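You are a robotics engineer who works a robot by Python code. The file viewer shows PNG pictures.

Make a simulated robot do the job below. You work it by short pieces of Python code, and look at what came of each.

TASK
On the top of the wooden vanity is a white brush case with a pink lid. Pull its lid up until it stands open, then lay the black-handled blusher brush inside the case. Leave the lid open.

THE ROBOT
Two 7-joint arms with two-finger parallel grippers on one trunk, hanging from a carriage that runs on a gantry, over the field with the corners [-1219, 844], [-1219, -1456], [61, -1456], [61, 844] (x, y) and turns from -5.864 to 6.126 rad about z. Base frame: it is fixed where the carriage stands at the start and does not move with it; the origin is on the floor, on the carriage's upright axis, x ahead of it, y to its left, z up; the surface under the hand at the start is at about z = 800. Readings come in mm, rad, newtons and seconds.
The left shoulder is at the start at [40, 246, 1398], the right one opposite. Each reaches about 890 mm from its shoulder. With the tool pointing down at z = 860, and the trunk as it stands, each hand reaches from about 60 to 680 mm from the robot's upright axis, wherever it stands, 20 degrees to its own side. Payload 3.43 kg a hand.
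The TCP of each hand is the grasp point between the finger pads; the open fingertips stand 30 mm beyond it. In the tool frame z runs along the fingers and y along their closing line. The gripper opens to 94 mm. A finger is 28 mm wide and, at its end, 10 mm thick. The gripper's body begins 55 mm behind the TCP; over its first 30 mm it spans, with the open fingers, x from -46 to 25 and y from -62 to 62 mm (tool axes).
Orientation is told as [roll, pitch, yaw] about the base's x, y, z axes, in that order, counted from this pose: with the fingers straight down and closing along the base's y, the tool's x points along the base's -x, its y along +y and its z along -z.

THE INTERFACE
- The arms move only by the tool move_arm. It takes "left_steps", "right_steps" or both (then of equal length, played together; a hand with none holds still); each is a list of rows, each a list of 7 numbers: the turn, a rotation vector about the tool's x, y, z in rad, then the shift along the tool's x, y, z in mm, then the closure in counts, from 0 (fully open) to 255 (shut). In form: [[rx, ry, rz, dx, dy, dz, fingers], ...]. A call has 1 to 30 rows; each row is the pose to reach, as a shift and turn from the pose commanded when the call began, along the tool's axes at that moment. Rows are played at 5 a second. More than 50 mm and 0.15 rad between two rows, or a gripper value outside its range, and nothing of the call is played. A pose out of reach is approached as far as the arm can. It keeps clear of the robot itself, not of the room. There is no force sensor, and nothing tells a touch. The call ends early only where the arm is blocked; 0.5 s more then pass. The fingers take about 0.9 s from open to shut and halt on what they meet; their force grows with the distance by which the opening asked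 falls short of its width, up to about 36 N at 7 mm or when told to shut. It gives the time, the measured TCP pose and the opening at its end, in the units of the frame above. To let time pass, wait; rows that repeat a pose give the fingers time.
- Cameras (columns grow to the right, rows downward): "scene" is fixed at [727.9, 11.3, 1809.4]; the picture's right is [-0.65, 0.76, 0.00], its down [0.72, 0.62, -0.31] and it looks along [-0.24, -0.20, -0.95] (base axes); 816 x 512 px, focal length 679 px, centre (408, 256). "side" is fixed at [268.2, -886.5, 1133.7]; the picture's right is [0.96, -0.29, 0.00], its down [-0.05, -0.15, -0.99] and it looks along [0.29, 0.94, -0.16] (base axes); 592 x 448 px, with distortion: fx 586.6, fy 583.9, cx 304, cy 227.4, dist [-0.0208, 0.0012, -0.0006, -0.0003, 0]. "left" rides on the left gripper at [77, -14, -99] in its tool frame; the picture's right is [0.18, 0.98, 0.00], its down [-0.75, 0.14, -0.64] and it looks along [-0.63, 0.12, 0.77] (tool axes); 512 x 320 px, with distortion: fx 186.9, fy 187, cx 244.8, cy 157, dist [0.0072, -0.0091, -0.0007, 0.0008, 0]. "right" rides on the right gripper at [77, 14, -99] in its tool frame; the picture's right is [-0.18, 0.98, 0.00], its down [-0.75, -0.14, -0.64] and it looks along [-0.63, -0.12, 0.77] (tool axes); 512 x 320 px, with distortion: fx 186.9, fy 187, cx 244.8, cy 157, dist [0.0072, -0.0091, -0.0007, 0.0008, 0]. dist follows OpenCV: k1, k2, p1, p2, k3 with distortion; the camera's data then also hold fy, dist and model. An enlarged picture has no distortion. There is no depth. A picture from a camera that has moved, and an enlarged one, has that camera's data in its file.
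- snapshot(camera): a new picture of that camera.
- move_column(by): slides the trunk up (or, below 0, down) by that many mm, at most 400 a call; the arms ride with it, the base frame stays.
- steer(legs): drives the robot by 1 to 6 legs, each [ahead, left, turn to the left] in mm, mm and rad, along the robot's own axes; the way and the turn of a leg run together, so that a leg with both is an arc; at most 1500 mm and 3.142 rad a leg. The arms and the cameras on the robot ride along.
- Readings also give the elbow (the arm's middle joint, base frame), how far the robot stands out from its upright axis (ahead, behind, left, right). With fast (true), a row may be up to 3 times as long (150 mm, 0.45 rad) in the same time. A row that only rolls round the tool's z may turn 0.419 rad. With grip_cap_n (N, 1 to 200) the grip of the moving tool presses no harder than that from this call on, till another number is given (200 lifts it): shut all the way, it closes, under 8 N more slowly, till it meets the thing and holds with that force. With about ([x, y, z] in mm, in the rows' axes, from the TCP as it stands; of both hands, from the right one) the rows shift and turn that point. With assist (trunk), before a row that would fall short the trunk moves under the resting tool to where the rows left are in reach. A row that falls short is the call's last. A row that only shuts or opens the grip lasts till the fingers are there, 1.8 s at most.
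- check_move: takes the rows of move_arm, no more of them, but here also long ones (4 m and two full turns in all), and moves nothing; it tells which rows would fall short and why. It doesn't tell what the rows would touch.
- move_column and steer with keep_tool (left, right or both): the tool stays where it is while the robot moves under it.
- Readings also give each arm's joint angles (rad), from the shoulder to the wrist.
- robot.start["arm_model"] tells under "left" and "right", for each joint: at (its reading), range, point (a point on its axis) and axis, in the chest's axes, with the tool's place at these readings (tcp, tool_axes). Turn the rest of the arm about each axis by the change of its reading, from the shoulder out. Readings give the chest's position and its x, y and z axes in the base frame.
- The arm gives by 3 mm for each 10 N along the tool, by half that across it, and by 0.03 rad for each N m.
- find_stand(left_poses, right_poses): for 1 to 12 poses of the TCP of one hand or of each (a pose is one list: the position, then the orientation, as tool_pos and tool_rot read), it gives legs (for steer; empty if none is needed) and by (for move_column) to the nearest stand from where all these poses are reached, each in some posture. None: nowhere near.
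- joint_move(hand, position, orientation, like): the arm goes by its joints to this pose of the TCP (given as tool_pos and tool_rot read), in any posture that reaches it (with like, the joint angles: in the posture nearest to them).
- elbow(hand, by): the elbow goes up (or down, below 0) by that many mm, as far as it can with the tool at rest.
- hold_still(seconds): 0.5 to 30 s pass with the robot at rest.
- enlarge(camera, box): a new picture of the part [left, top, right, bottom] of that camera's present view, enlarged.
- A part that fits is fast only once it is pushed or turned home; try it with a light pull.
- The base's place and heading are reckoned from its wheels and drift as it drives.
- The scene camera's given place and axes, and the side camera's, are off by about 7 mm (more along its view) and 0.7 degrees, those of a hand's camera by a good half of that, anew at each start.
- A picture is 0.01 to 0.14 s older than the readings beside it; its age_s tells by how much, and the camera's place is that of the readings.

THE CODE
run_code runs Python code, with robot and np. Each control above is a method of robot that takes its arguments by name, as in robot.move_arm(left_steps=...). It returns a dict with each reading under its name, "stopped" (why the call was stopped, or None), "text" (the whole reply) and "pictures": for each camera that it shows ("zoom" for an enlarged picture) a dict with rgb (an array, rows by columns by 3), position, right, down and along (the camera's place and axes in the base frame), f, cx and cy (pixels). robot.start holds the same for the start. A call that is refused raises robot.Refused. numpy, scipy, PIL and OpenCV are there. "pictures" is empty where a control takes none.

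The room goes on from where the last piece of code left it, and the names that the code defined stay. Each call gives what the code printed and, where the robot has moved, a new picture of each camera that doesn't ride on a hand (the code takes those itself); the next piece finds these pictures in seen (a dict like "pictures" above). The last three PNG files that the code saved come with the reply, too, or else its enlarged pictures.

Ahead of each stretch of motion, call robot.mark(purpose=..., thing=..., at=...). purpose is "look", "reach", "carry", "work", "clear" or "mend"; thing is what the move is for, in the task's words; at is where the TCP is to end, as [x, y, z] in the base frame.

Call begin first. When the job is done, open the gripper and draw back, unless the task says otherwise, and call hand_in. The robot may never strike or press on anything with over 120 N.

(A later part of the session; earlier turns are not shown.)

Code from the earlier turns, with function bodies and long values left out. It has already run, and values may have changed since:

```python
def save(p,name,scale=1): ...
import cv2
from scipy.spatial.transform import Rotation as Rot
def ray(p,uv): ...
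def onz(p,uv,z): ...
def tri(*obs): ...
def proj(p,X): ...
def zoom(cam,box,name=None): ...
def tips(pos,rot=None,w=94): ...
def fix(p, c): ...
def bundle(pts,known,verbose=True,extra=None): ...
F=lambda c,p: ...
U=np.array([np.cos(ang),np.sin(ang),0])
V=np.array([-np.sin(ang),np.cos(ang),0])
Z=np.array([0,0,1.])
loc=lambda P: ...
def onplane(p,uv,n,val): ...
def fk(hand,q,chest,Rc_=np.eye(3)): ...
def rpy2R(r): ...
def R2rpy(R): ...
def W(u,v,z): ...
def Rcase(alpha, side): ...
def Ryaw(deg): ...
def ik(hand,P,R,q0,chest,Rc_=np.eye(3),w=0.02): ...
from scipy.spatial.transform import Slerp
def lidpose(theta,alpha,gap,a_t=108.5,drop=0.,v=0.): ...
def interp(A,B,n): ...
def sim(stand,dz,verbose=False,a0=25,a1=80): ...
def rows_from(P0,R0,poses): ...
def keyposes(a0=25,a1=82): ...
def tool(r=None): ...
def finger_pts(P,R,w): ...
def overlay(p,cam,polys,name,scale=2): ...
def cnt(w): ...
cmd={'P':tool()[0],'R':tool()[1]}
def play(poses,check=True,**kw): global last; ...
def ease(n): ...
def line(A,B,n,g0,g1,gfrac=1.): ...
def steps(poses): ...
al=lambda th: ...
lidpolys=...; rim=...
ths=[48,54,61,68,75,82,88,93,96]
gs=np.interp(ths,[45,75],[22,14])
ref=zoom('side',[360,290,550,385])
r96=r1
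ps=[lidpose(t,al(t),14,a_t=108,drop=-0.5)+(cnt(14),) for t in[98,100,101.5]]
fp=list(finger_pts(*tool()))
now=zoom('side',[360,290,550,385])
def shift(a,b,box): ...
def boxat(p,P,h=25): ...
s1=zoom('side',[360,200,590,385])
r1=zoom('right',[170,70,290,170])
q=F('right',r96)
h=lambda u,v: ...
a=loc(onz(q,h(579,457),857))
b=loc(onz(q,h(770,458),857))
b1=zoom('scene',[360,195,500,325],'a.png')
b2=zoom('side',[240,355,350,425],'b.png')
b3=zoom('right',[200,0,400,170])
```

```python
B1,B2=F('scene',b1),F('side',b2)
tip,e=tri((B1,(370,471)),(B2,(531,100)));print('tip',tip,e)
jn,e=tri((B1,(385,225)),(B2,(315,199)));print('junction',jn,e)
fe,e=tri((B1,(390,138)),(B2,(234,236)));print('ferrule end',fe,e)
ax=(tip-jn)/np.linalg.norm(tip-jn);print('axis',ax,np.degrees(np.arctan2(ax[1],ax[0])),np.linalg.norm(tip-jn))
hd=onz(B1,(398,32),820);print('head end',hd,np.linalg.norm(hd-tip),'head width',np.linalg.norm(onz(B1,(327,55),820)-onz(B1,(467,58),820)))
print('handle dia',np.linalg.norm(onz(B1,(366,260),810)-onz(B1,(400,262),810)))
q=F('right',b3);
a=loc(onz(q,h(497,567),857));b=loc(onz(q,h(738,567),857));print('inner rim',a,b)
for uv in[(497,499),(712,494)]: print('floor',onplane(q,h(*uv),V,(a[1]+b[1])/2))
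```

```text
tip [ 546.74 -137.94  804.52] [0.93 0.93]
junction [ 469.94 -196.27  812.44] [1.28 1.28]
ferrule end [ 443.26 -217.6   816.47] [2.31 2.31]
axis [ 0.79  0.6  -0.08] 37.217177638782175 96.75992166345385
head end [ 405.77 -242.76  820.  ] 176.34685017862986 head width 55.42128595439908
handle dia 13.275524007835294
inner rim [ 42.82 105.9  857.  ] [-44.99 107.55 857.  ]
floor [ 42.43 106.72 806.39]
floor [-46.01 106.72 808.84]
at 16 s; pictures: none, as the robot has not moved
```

```python
from scipy.interpolate import PchipInterpolator
def spline(way):
    # way: list of (row index, P, R, grip); first is the present pose at row 0
    k=np.array([w[0] for w in way],float);R0=way[0][2]
    Y=np.array([np.r_[w[1],Rot.from_matrix(R0.T@w[2]).as_rotvec(),w[3]] for w in way])
    f=PchipInterpolator(np.r_[-1,k,k[-1]+1],np.vstack([Y[0],Y,Y[-1]]))
    return [(y[:3],R0@Rot.from_rotvec(y[3:6]).as_matrix(),float(np.clip(y[6],0,255))) for y in f(np.arange(1,k[-1]+1))]
G=jn+15*ax;Rg=Ryaw(37.2);Pg=np.array([G[0],G[1],833.]);print(G)
P,R=cmd['P'],cmd['R']
def mid(Ra,Rb,t): return Slerp([0,1],Rot.from_matrix([Ra,Rb]))(t).as_matrix()
up=spline([(0,P,R,cnt(14)),(1,P-U*0.5+Z*1,R,cnt(22)),(2,P-U*1+Z*6,R,cnt(26)),(4,P-U*6+Z*28,R,cnt(28)),(6,P-U*40+Z*33,mid(R,Rg,.08),cnt(30)),
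           (11,W(-125,12,975),mid(R,Rg,.6),cnt(38)),(16,Pg+Z*62+U*6,Rg,cnt(42)),(18,Pg+Z*25,Rg,cnt(42)),(21,Pg,Rg,cnt(42))])
print(steps(up))
for Pp,Rp,g in up:
    f=loc(finger_pts(Pp,Rp,94*(1-g/255)).reshape(-1,3));print(f[:,0].min().round(),f[:,0].max().round(),f[:,2].min().round(),end=' | ')
print()
print(robot.check_move(right_steps=rows_from(P,R,up))['text'])
robot.mark(purpose='clear',thing='pink lid of the brush case',at=up[5][0].tolist())
r=play(up[:6])
if r and not r['stopped']:
    chk=zoom('side',[360,200,590,385]);overlay(chk,'side',lidpolys(101)+[rim],'a.png',1)
    robot.mark(purpose='reach',thing='black-handled blusher brush',at=Pg.tolist())
    r=play(up[6:])
    fp=list(finger_pts(*tool()))
    s1=zoom('side',[230,320,370,430]);overlay(s1,'side',fp+[[tip,jn]],'b.png',2)
    r1=zoom('right',[100,0,400,200]);overlay(r1,'right',fp+[[tip,jn]],'c.png',2)
```

```text
[ 481.85 -187.22  811.22]
(21, np.float64(39.1), 0.155)
66.0 107.0 961.0 | 63.0 108.0 965.0 | 61.0 107.0 977.0 | 57.0 104.0 987.0 | 43.0 92.0 990.0 | 20.0 72.0 992.0 | -8.0 47.0 989.0 | -44.0 15.0 980.0 | -83.0 -22.0 968.0 | -121.0 -59.0 955.0 | -153.0 -92.0 942.0 | -184.0 -125.0 929.0 | -215.0 -161.0 915.0 | -244.0 -194.0 899.0 | -265.0 -219.0 882.0 | -276.0 -232.0 865.0 | -281.0 -236.0 845.0 | -282.0 -238.0 828.0 | -282.0 -238.0 816.0 | -282.0 -238.0 807.0 | -282.0 -238.0 803.0 | 
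every row is in reach
stopped None | pos [ 769.2 -100.9 1024.7] loc [  39.05    0.78 1024.7 ] err [-1.77  0.16 -1.37] [-0.22  0.02  0.16] w 30.2 q [-0.696, 2.391, 0.314, 1.511, -0.874, 0.501, 0.827] t 18.1
Traceback (most recent call last):
  File "code19", line 24, in <module>
    r=play(up[6:])
  File "code13", line 10, in play
    r=robot.move_arm(right_steps=rows,**kw);last=r
Refused: row 3 steps farther than a row can; nothing moved
at 18 s; pictures: scene, side, a.png
```

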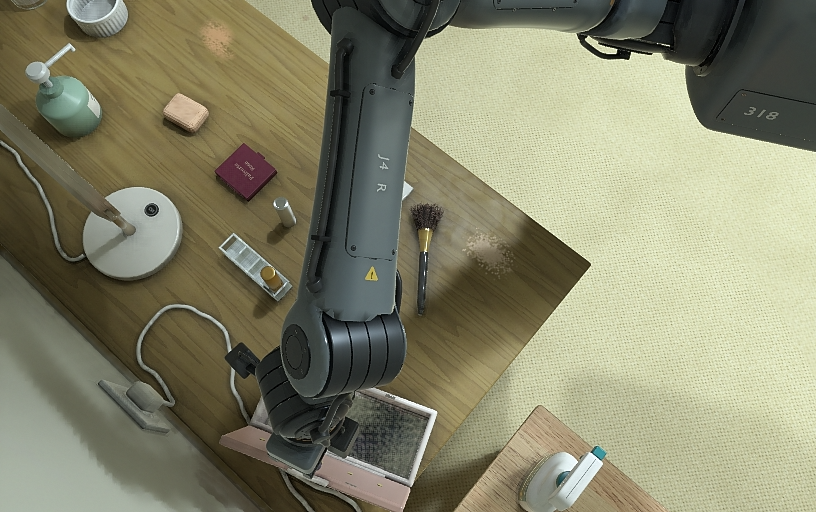

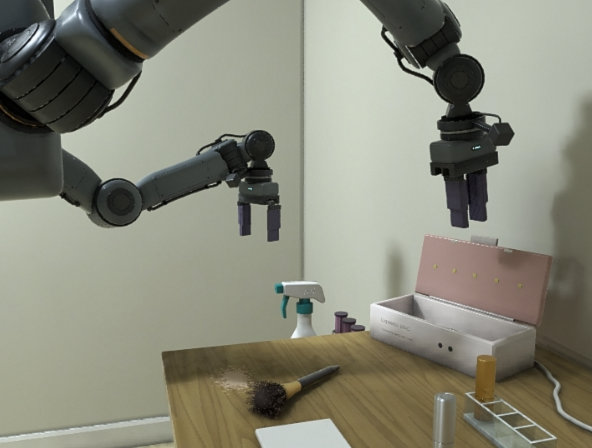

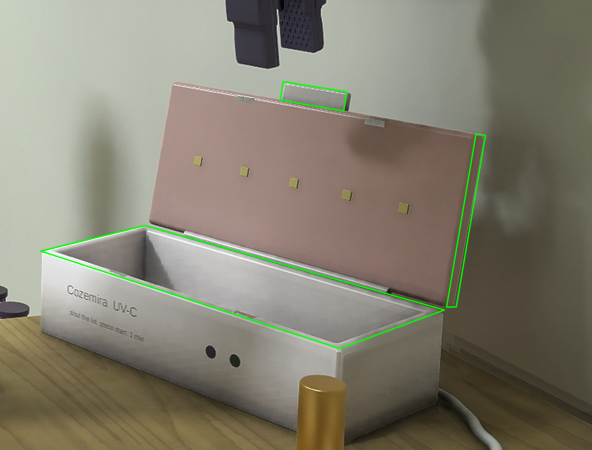

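```python
P,R=cmd['P'],cmd['R']
go=spline([(0,P,R,cnt(30)),(6,W(-125,12,975),mid(R,Rg,.56),cnt(38)),(12,Pg+Z*62+U*6,Rg,cnt(42)),(14,Pg+Z*25,Rg,cnt(42)),(17,Pg,Rg,cnt(42))])
print(steps(go))
robot.mark(purpose='reach',thing='black-handled blusher brush',at=Pg.tolist())
r=play(go)
fp=list(finger_pts(*tool()))
s1=zoom('side',[230,320,370,430]);overlay(s1,'side',fp+[[tip,jn]],'b.png',2)
r1=zoom('right',[100,0,400,200]);overlay(r1,'right',fp+[[tip,jn]],'c.png',2)
```

```text
(17, np.float64(38.2), 0.147)
stopped None | pos [ 482.  -187.7  832.6] loc [-260.24   21.88  832.6 ] err [ 0.15 -0.48 -0.4 ] [-0.01  0.21  0.33] w 42.0 q [-0.012, 1.726, -0.489, 2.29, -1.086, -0.195, 2.016] t 22.5
at 22 s; pictures: scene, side, b.png, c.png
```

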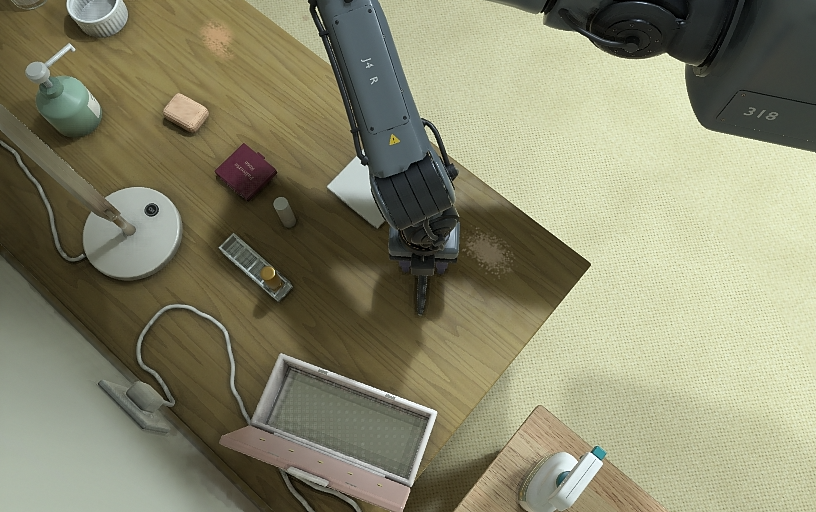

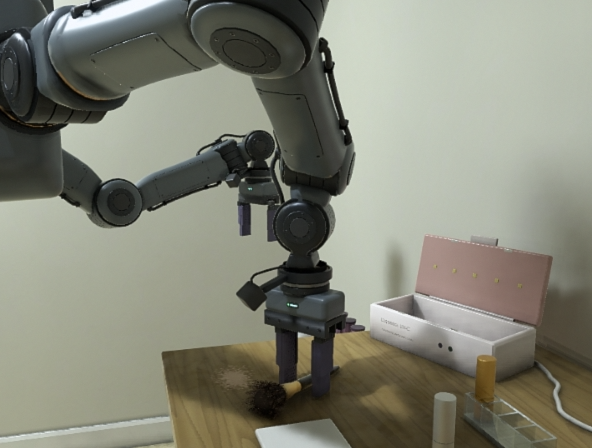

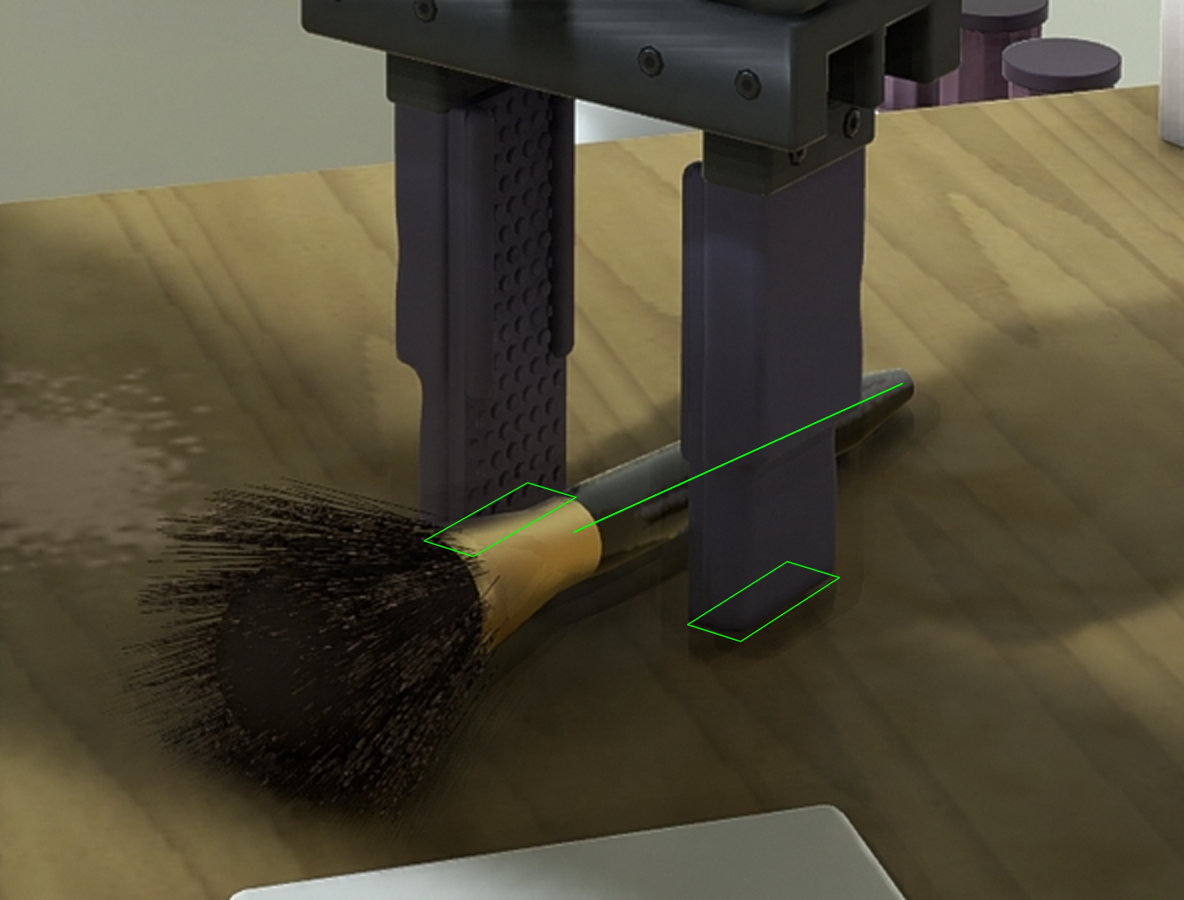

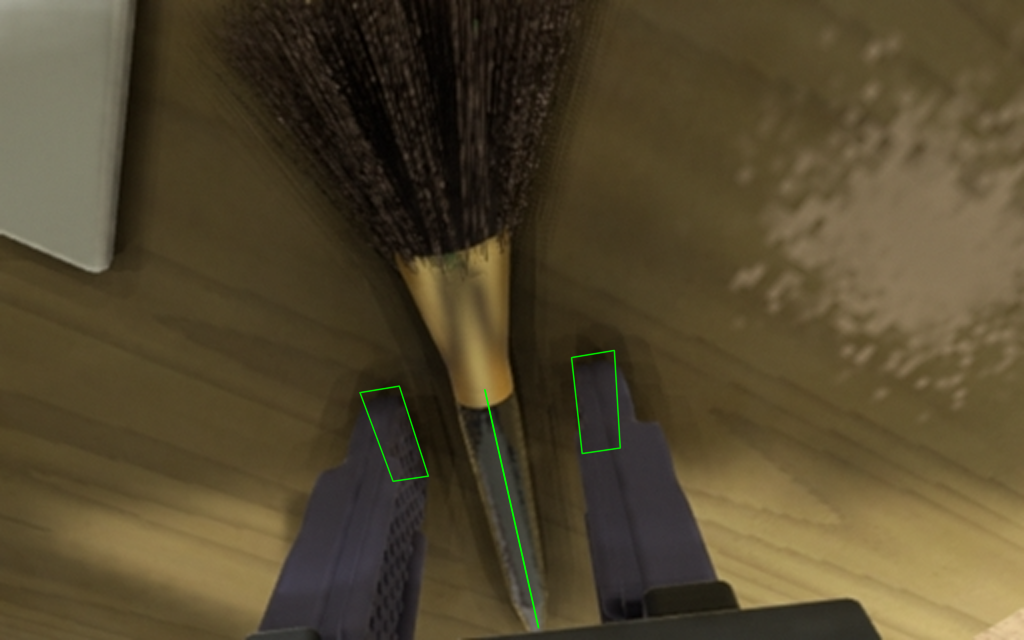

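```python
r=play([(Pg,Rg,255)],grip_cap_n=20)
w=tool()[2]
if 8<w<16:
    Rp=Rcase(84,-1)
    hold=Rg.T@(G-Pg)          # handle's axis in the tool frame
    Pp=W(0,6,807.5+11.6+1.0)-Rp@hold;print('place',Pp,loc(Pp))
    over=Pp-Rp[:,2]*72
    car=spline([(0,Pg,Rg,255),(2,Pg+Z*18,Rg,255),(5,Pg+Z*70+U*28,mid(Rg,Rp,.12),255),(10,W(-110,12,938),mid(Rg,Rp,.66),255),(14,over+Z*18-U*16,mid(Rg,Rp,.98),255),(16,over,Rp,255)])
    print(steps(car))
    robot.mark(purpose='carry',thing='black-handled blusher brush',at=Pp.tolist())
    r=play(car)
    P,R,w=tool();inhand=lambda X:P+R@Rg.T@(X-Pg)
    fp=list(finger_pts(*tool()));inner=[W(-44,-107,857),W(-44,107,857),W(44,107,857),W(44,-107,857)]
    s1=zoom('side',[350,200,590,385]);overlay(s1,'side',[[inhand(tip),inhand(hd)],rim],'b.png',2)
    r1=robot.snapshot(camera='right')['pictures']['right'];overlay(r1,'right',[[inhand(tip),inhand(hd)],inner],'c.png',2)
```

```text
stopped None | pos [ 481.8 -188.   832.2] loc [-260.53   21.67  832.2 ] err [-0.05 -0.78 -0.8 ] [0.02 0.16 0.21] w 13.2 q [-0.012, 1.728, -0.49, 2.29, -1.082, -0.195, 2.014] t 24.3
place [ 728.72 -110.73  841.77] [ -2.28   6.   841.77]
(16, np.float64(28.9), 0.16)
Traceback (most recent call last):
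  File "code21", line 12, in <module>
    r=play(car)
  File "code13", line 10, in play
    r=robot.move_arm(right_steps=rows,**kw);last=r
Refused: row 8 steps farther than a row can; nothing moved
at 24 s; pictures: scene, side
```

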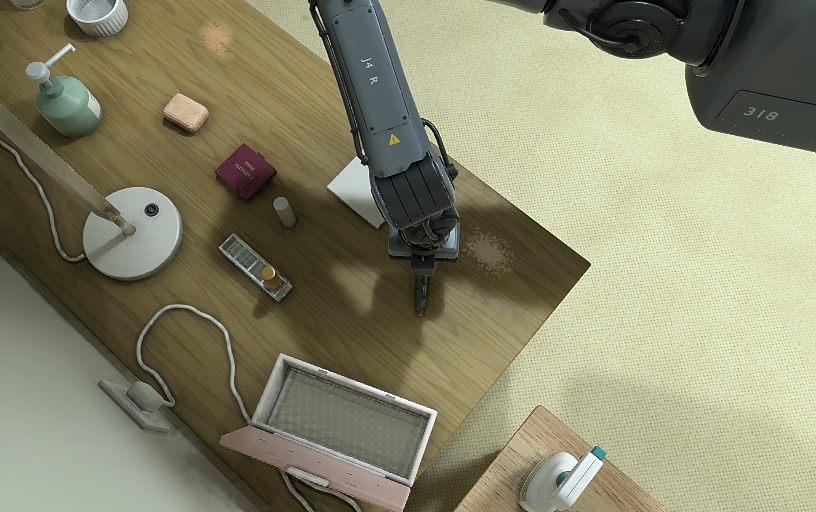

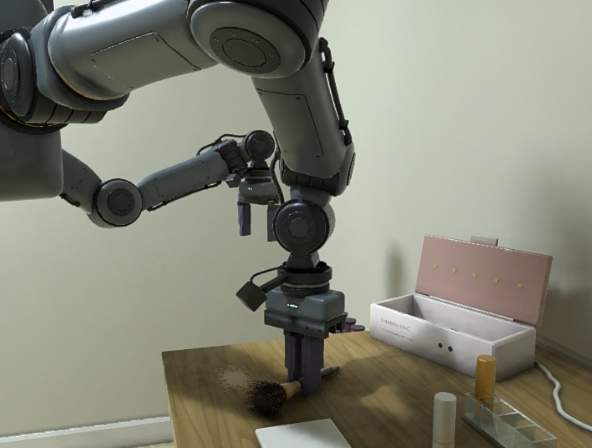

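```python
car=spline([(0,Pg,Rg,255),(2,Pg+Z*18,Rg,255),(5,Pg+Z*70+U*28,mid(Rg,Rp,.13),255),(11,W(-110,12,938),mid(Rg,Rp,.66),255),(15,over+Z*18-U*16,mid(Rg,Rp,.97),255),(17,over,Rp,255)])
print(steps(car));assert steps(car)[2]<0.148
robot.mark(purpose='carry',thing='black-handled blusher brush',at=Pp.tolist())
r=play(car)
P,R,w=tool();inhand=lambda X:P+R@Rg.T@(X-Pg)
fp=list(finger_pts(*tool()));inner=[W(-44,-107,857),W(-44,107,857),W(44,107,857),W(44,-107,857)]
s1=zoom('side',[350,200,590,385]);overlay(s1,'side',[[inhand(tip),inhand(hd)],rim],'b.png',2)
r1=robot.snapshot(camera='right')['pictures']['right'];overlay(r1,'right',[[inhand(tip),inhand(hd)],inner],'c.png',2)
print(loc(inhand(tip)),loc(inhand(hd)))
```

```text
(17, np.float64(24.3), 0.128)
stopped None | pos [ 721.3 -115.4  911.8] loc [-10.88   4.27 911.8 ] err [-0.39 -1.99 -1.57] [0.15 0.1  0.02] w 13.2 q [-0.86, 2.286, 0.321, 1.637, -0.791, 0.328, 0.768] t 28.1
[ -7.97  85.85 883.71] [-11.24 -89.86 898.41]
at 28 s; pictures: scene, side, b.png, c.png
```

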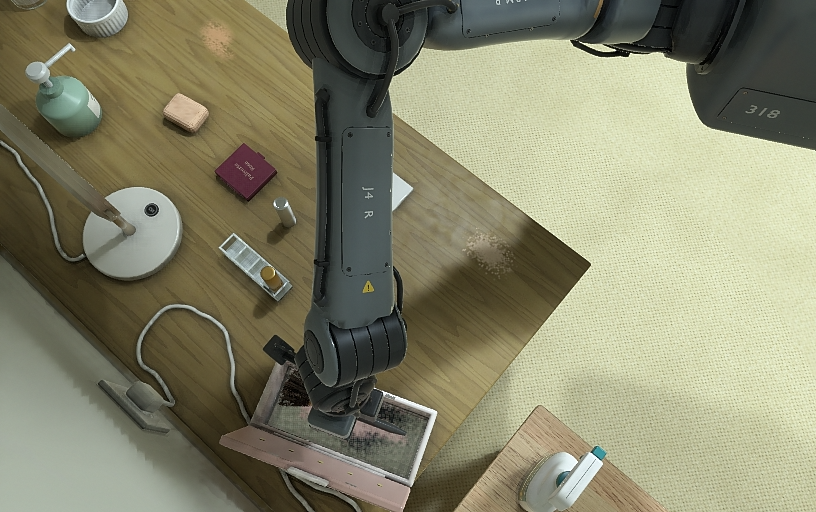

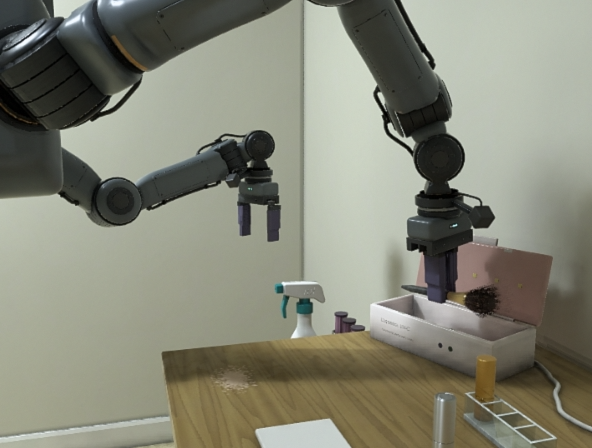

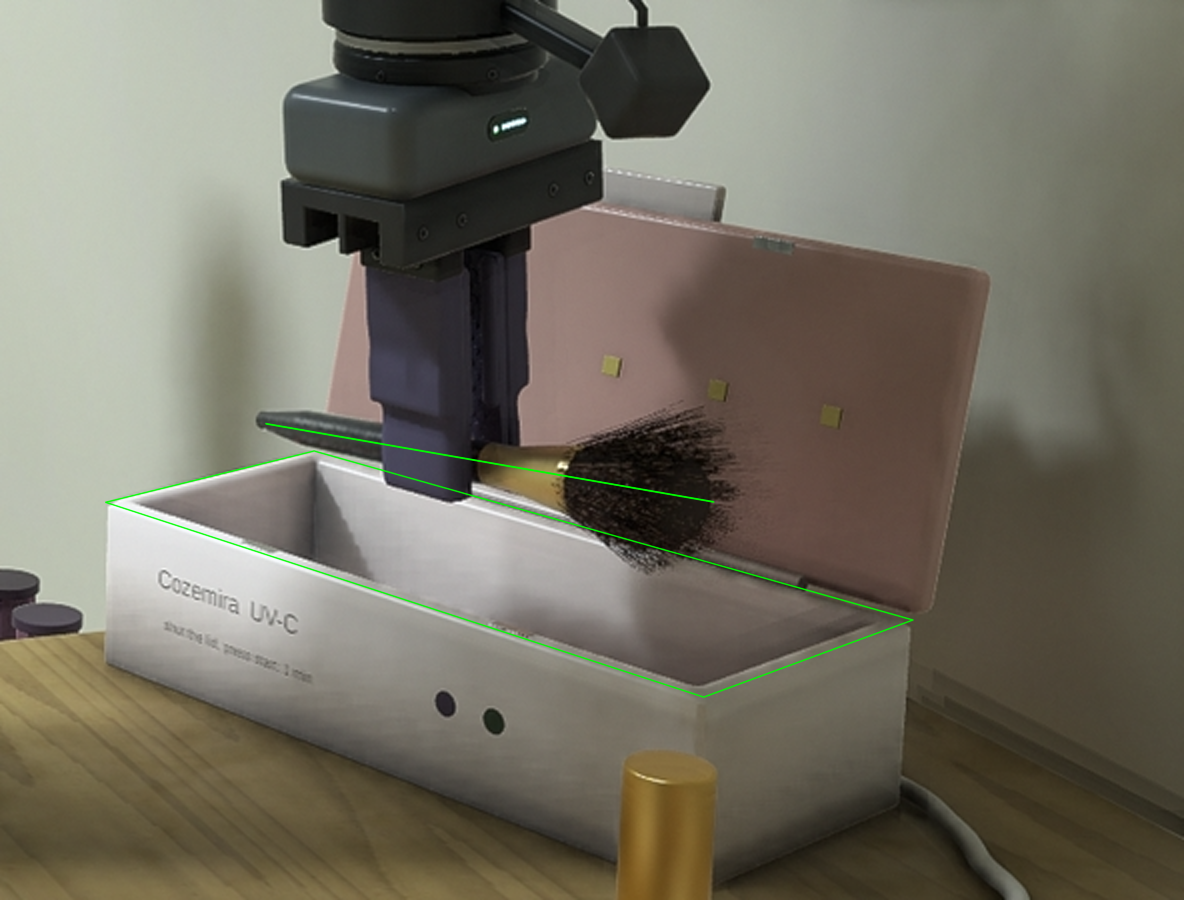

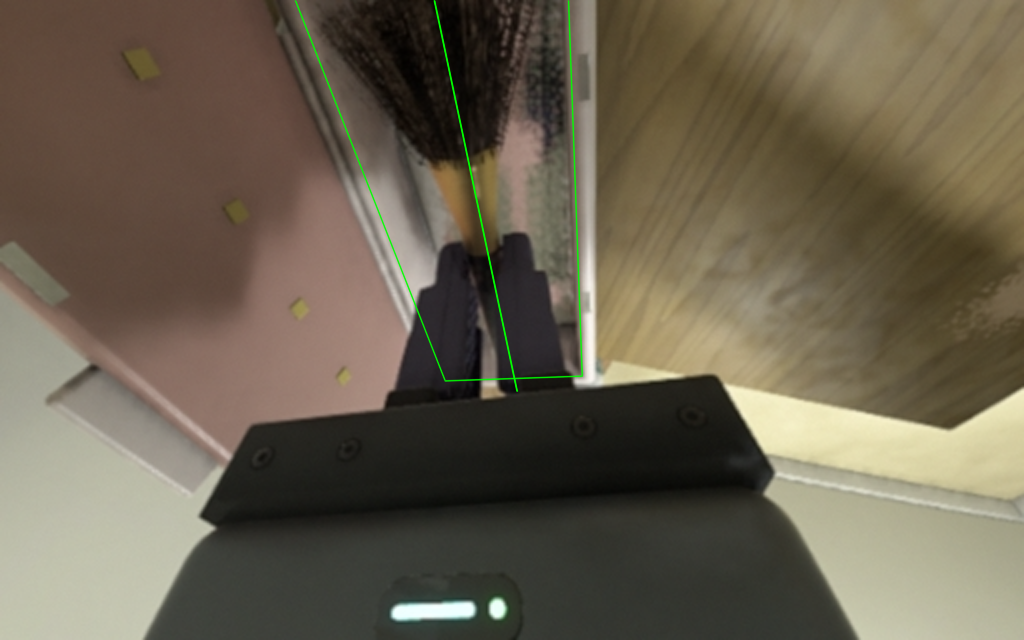

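```python
Pp2=Pp+V*1.0
ps=line((cmd['P'],cmd['R']),(Pp2,Rp),8,255,255);print(steps(ps))
r=play(ps)
P,R,w=tool();print(loc(inhand(tip)),loc(inhand(hd)))
s1=zoom('scene',[215,335,455,512]);save(s1,'a.png')
r1=zoom('right',[130,0,370,200]);save(r1,'c.png',2)
now2=zoom('side',[360,290,550,385]);save(now2,'b.png')
for X in[W(-52,-45,832),W(-52,-117,850)]: print(shift(ref,now2,boxat(ref,X)))
```

```text
(8, np.float64(11.3), 0.0)
stopped None | pos [ 728.3 -111.4  840.9] loc [ -2.91   5.52 840.9 ] err [-0.07 -1.61 -0.87] [ 0.19 -0.01  0.02] w 13.2 q [-1.077, 2.318, 0.358, 1.541, -0.661, 0.276, 0.789] t 30.2
[  0.05  87.09 812.82] [ -3.25 -88.61 827.51]
(array([0.03, 0.07], dtype=float32), 0.926)
(array([0.62, 2.25], dtype=float32), 0.887)
at 30 s; pictures: scene, side, a.png, c.png, b.png
```

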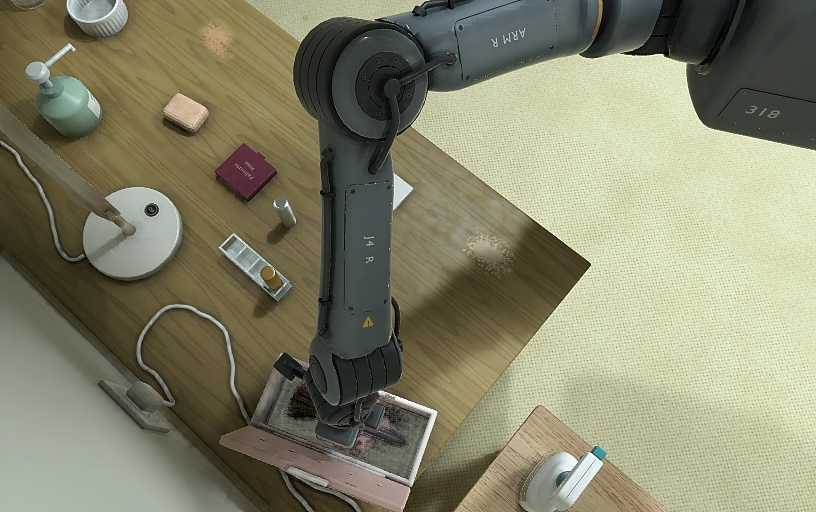

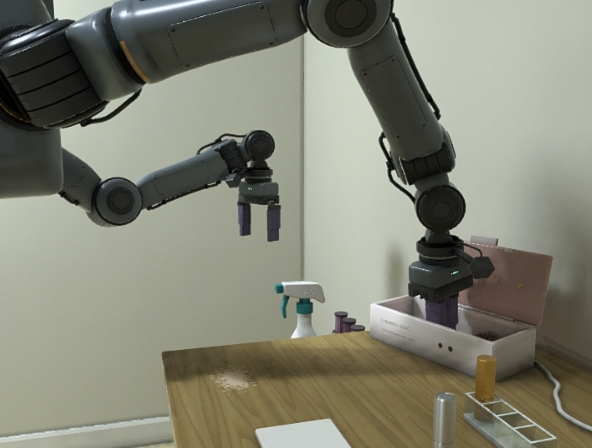

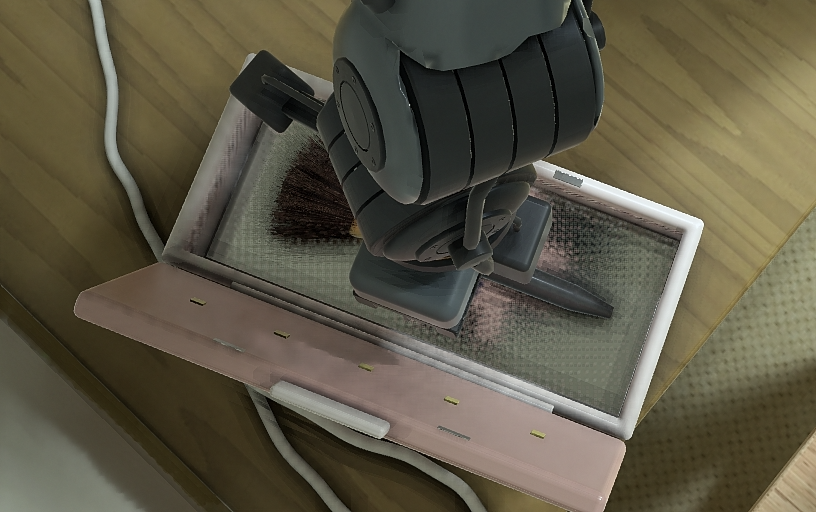

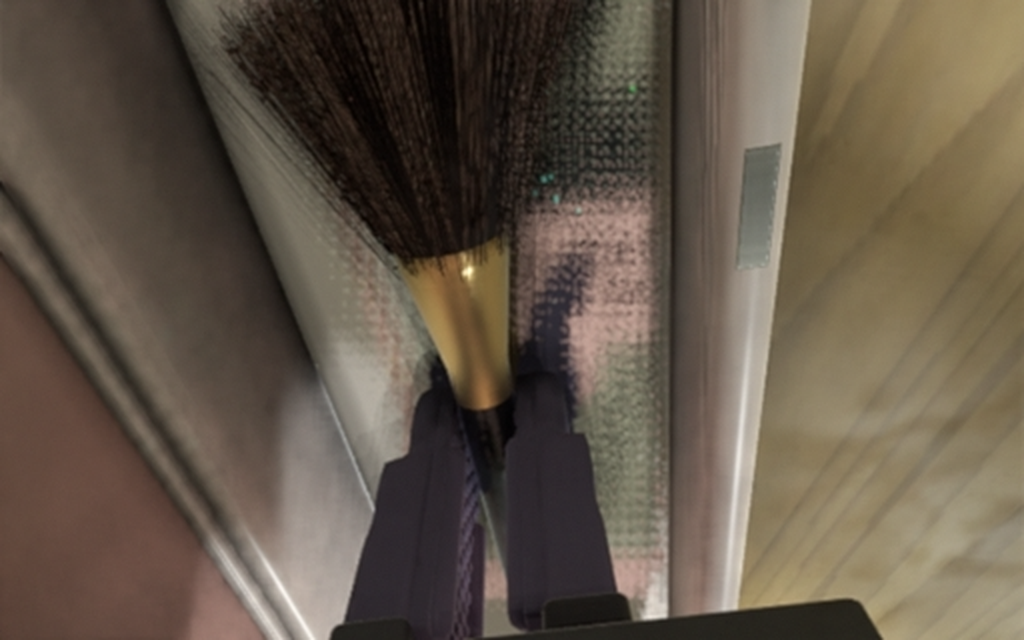

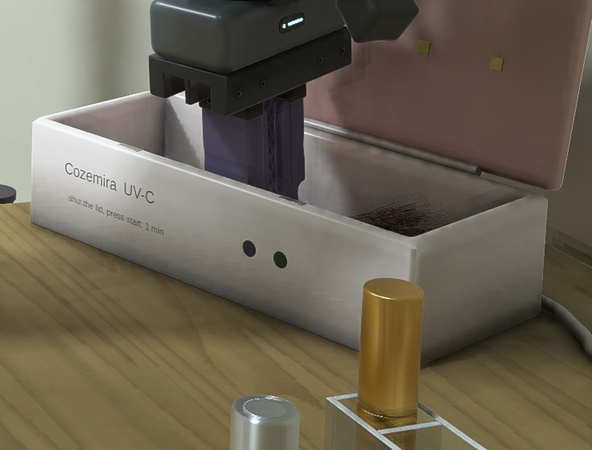

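```python
P,R=cmd['P'],cmd['R'];zt=R[:,2]
end=W(-130,6,1000)
robot.mark(purpose='clear',thing='black-handled blusher brush',at=end.tolist())
r=play([(P,R,cnt(28))])
if r and r['right_gripper_width']>22:
    out=spline([(0,P,R,cnt(28)),(2,P-zt*20,R,cnt(28)),(5,P-zt*75,R,cnt(28)),(8,W(-65,6,970),R,cnt(55)),(12,end,R,0)])
    print(steps(out));r=play(out)
s1=zoom('scene',[205,335,455,512]);save(s1,'a.png')
s2=zoom('side',[350,200,590,385]);overlay(s2,'side',lidpolys(101)+[rim],'b.png',1)
r1=robot.snapshot(camera='right')['pictures']['right'];save(r1,'c.png',2)
```

```text
stopped None | pos [ 728.3 -111.5  840.8] loc [ -2.95   5.43 840.8 ] err [-0.07 -1.71 -0.97] [ 0.19 -0.01  0.02] w 28.0 q [-1.077, 2.318, 0.358, 1.541, -0.661, 0.276, 0.789] t 31.1
(12, np.float64(29.2), 0.0)
stopped None | pos [ 609.5 -157.9  999.9] loc [-130.48    4.35  999.9 ] err [ 0.14 -1.71 -0.1 ] [0.2  0.12 0.02] w 94.0 q [-0.199, 2.054, 0.058, 2.087, -1.107, 0.26, 0.77] t 34.0
at 34 s; pictures: scene, side, a.png, b.png, c.png
```

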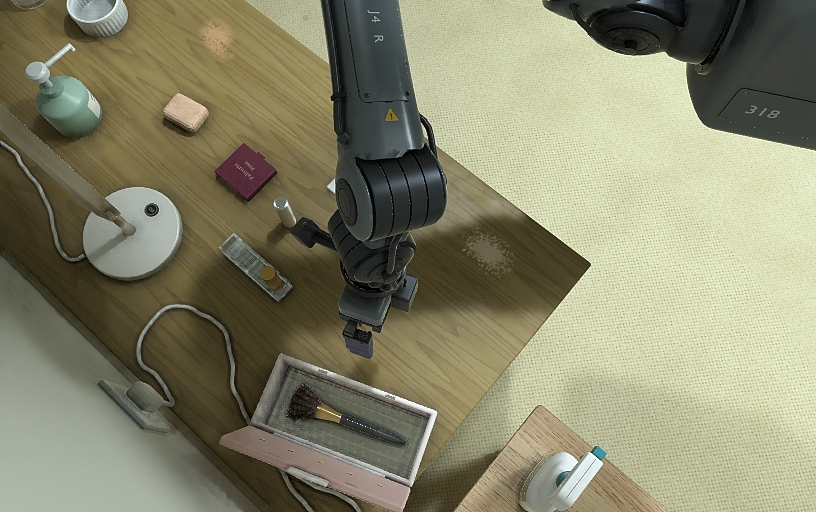

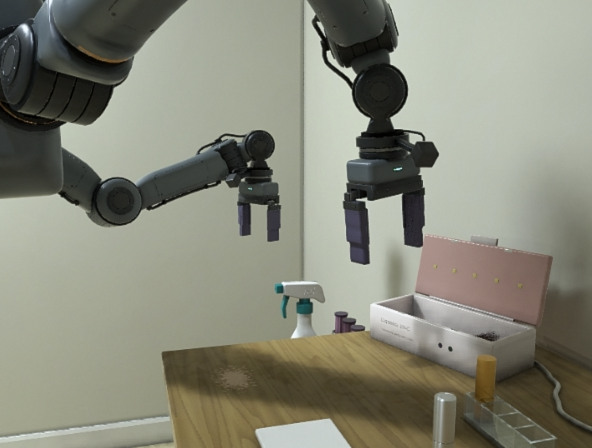

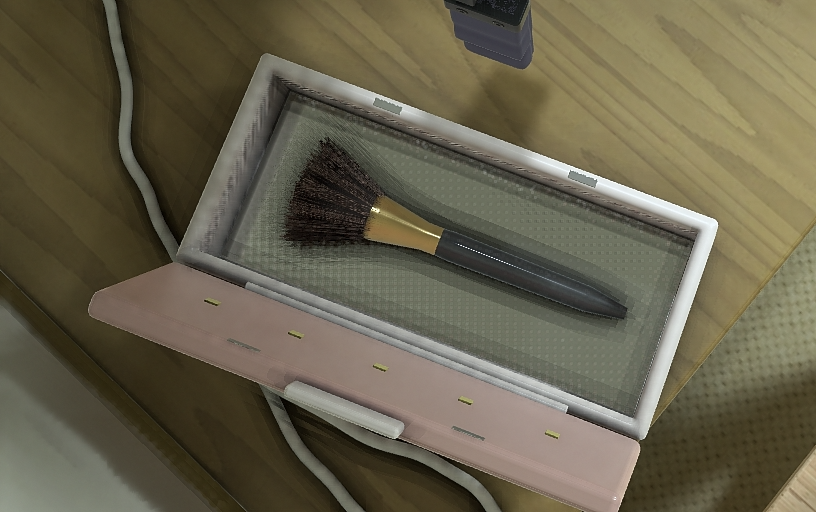

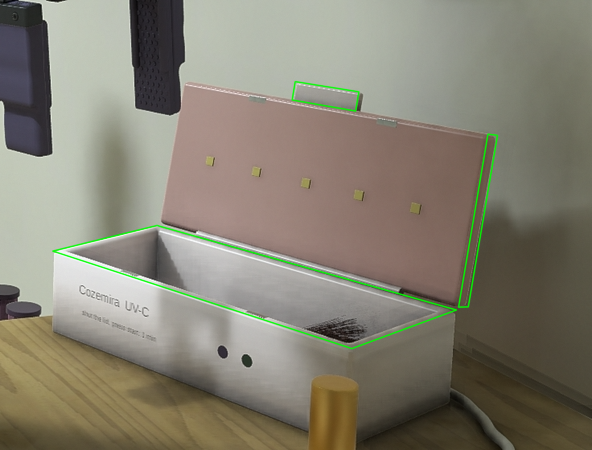

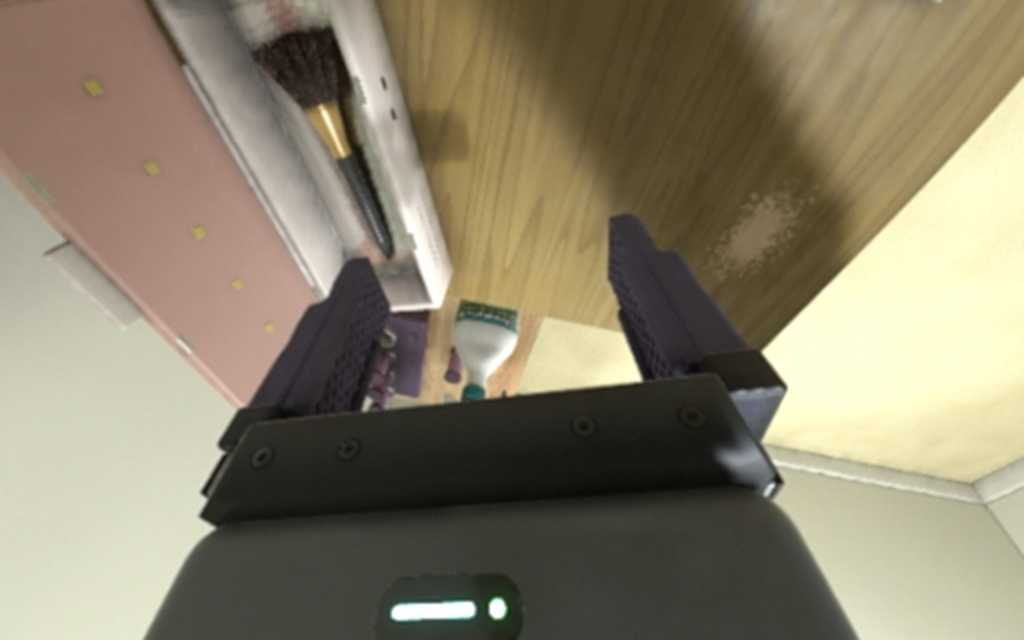

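Request:
hand_in()

```text
Handed in.
```

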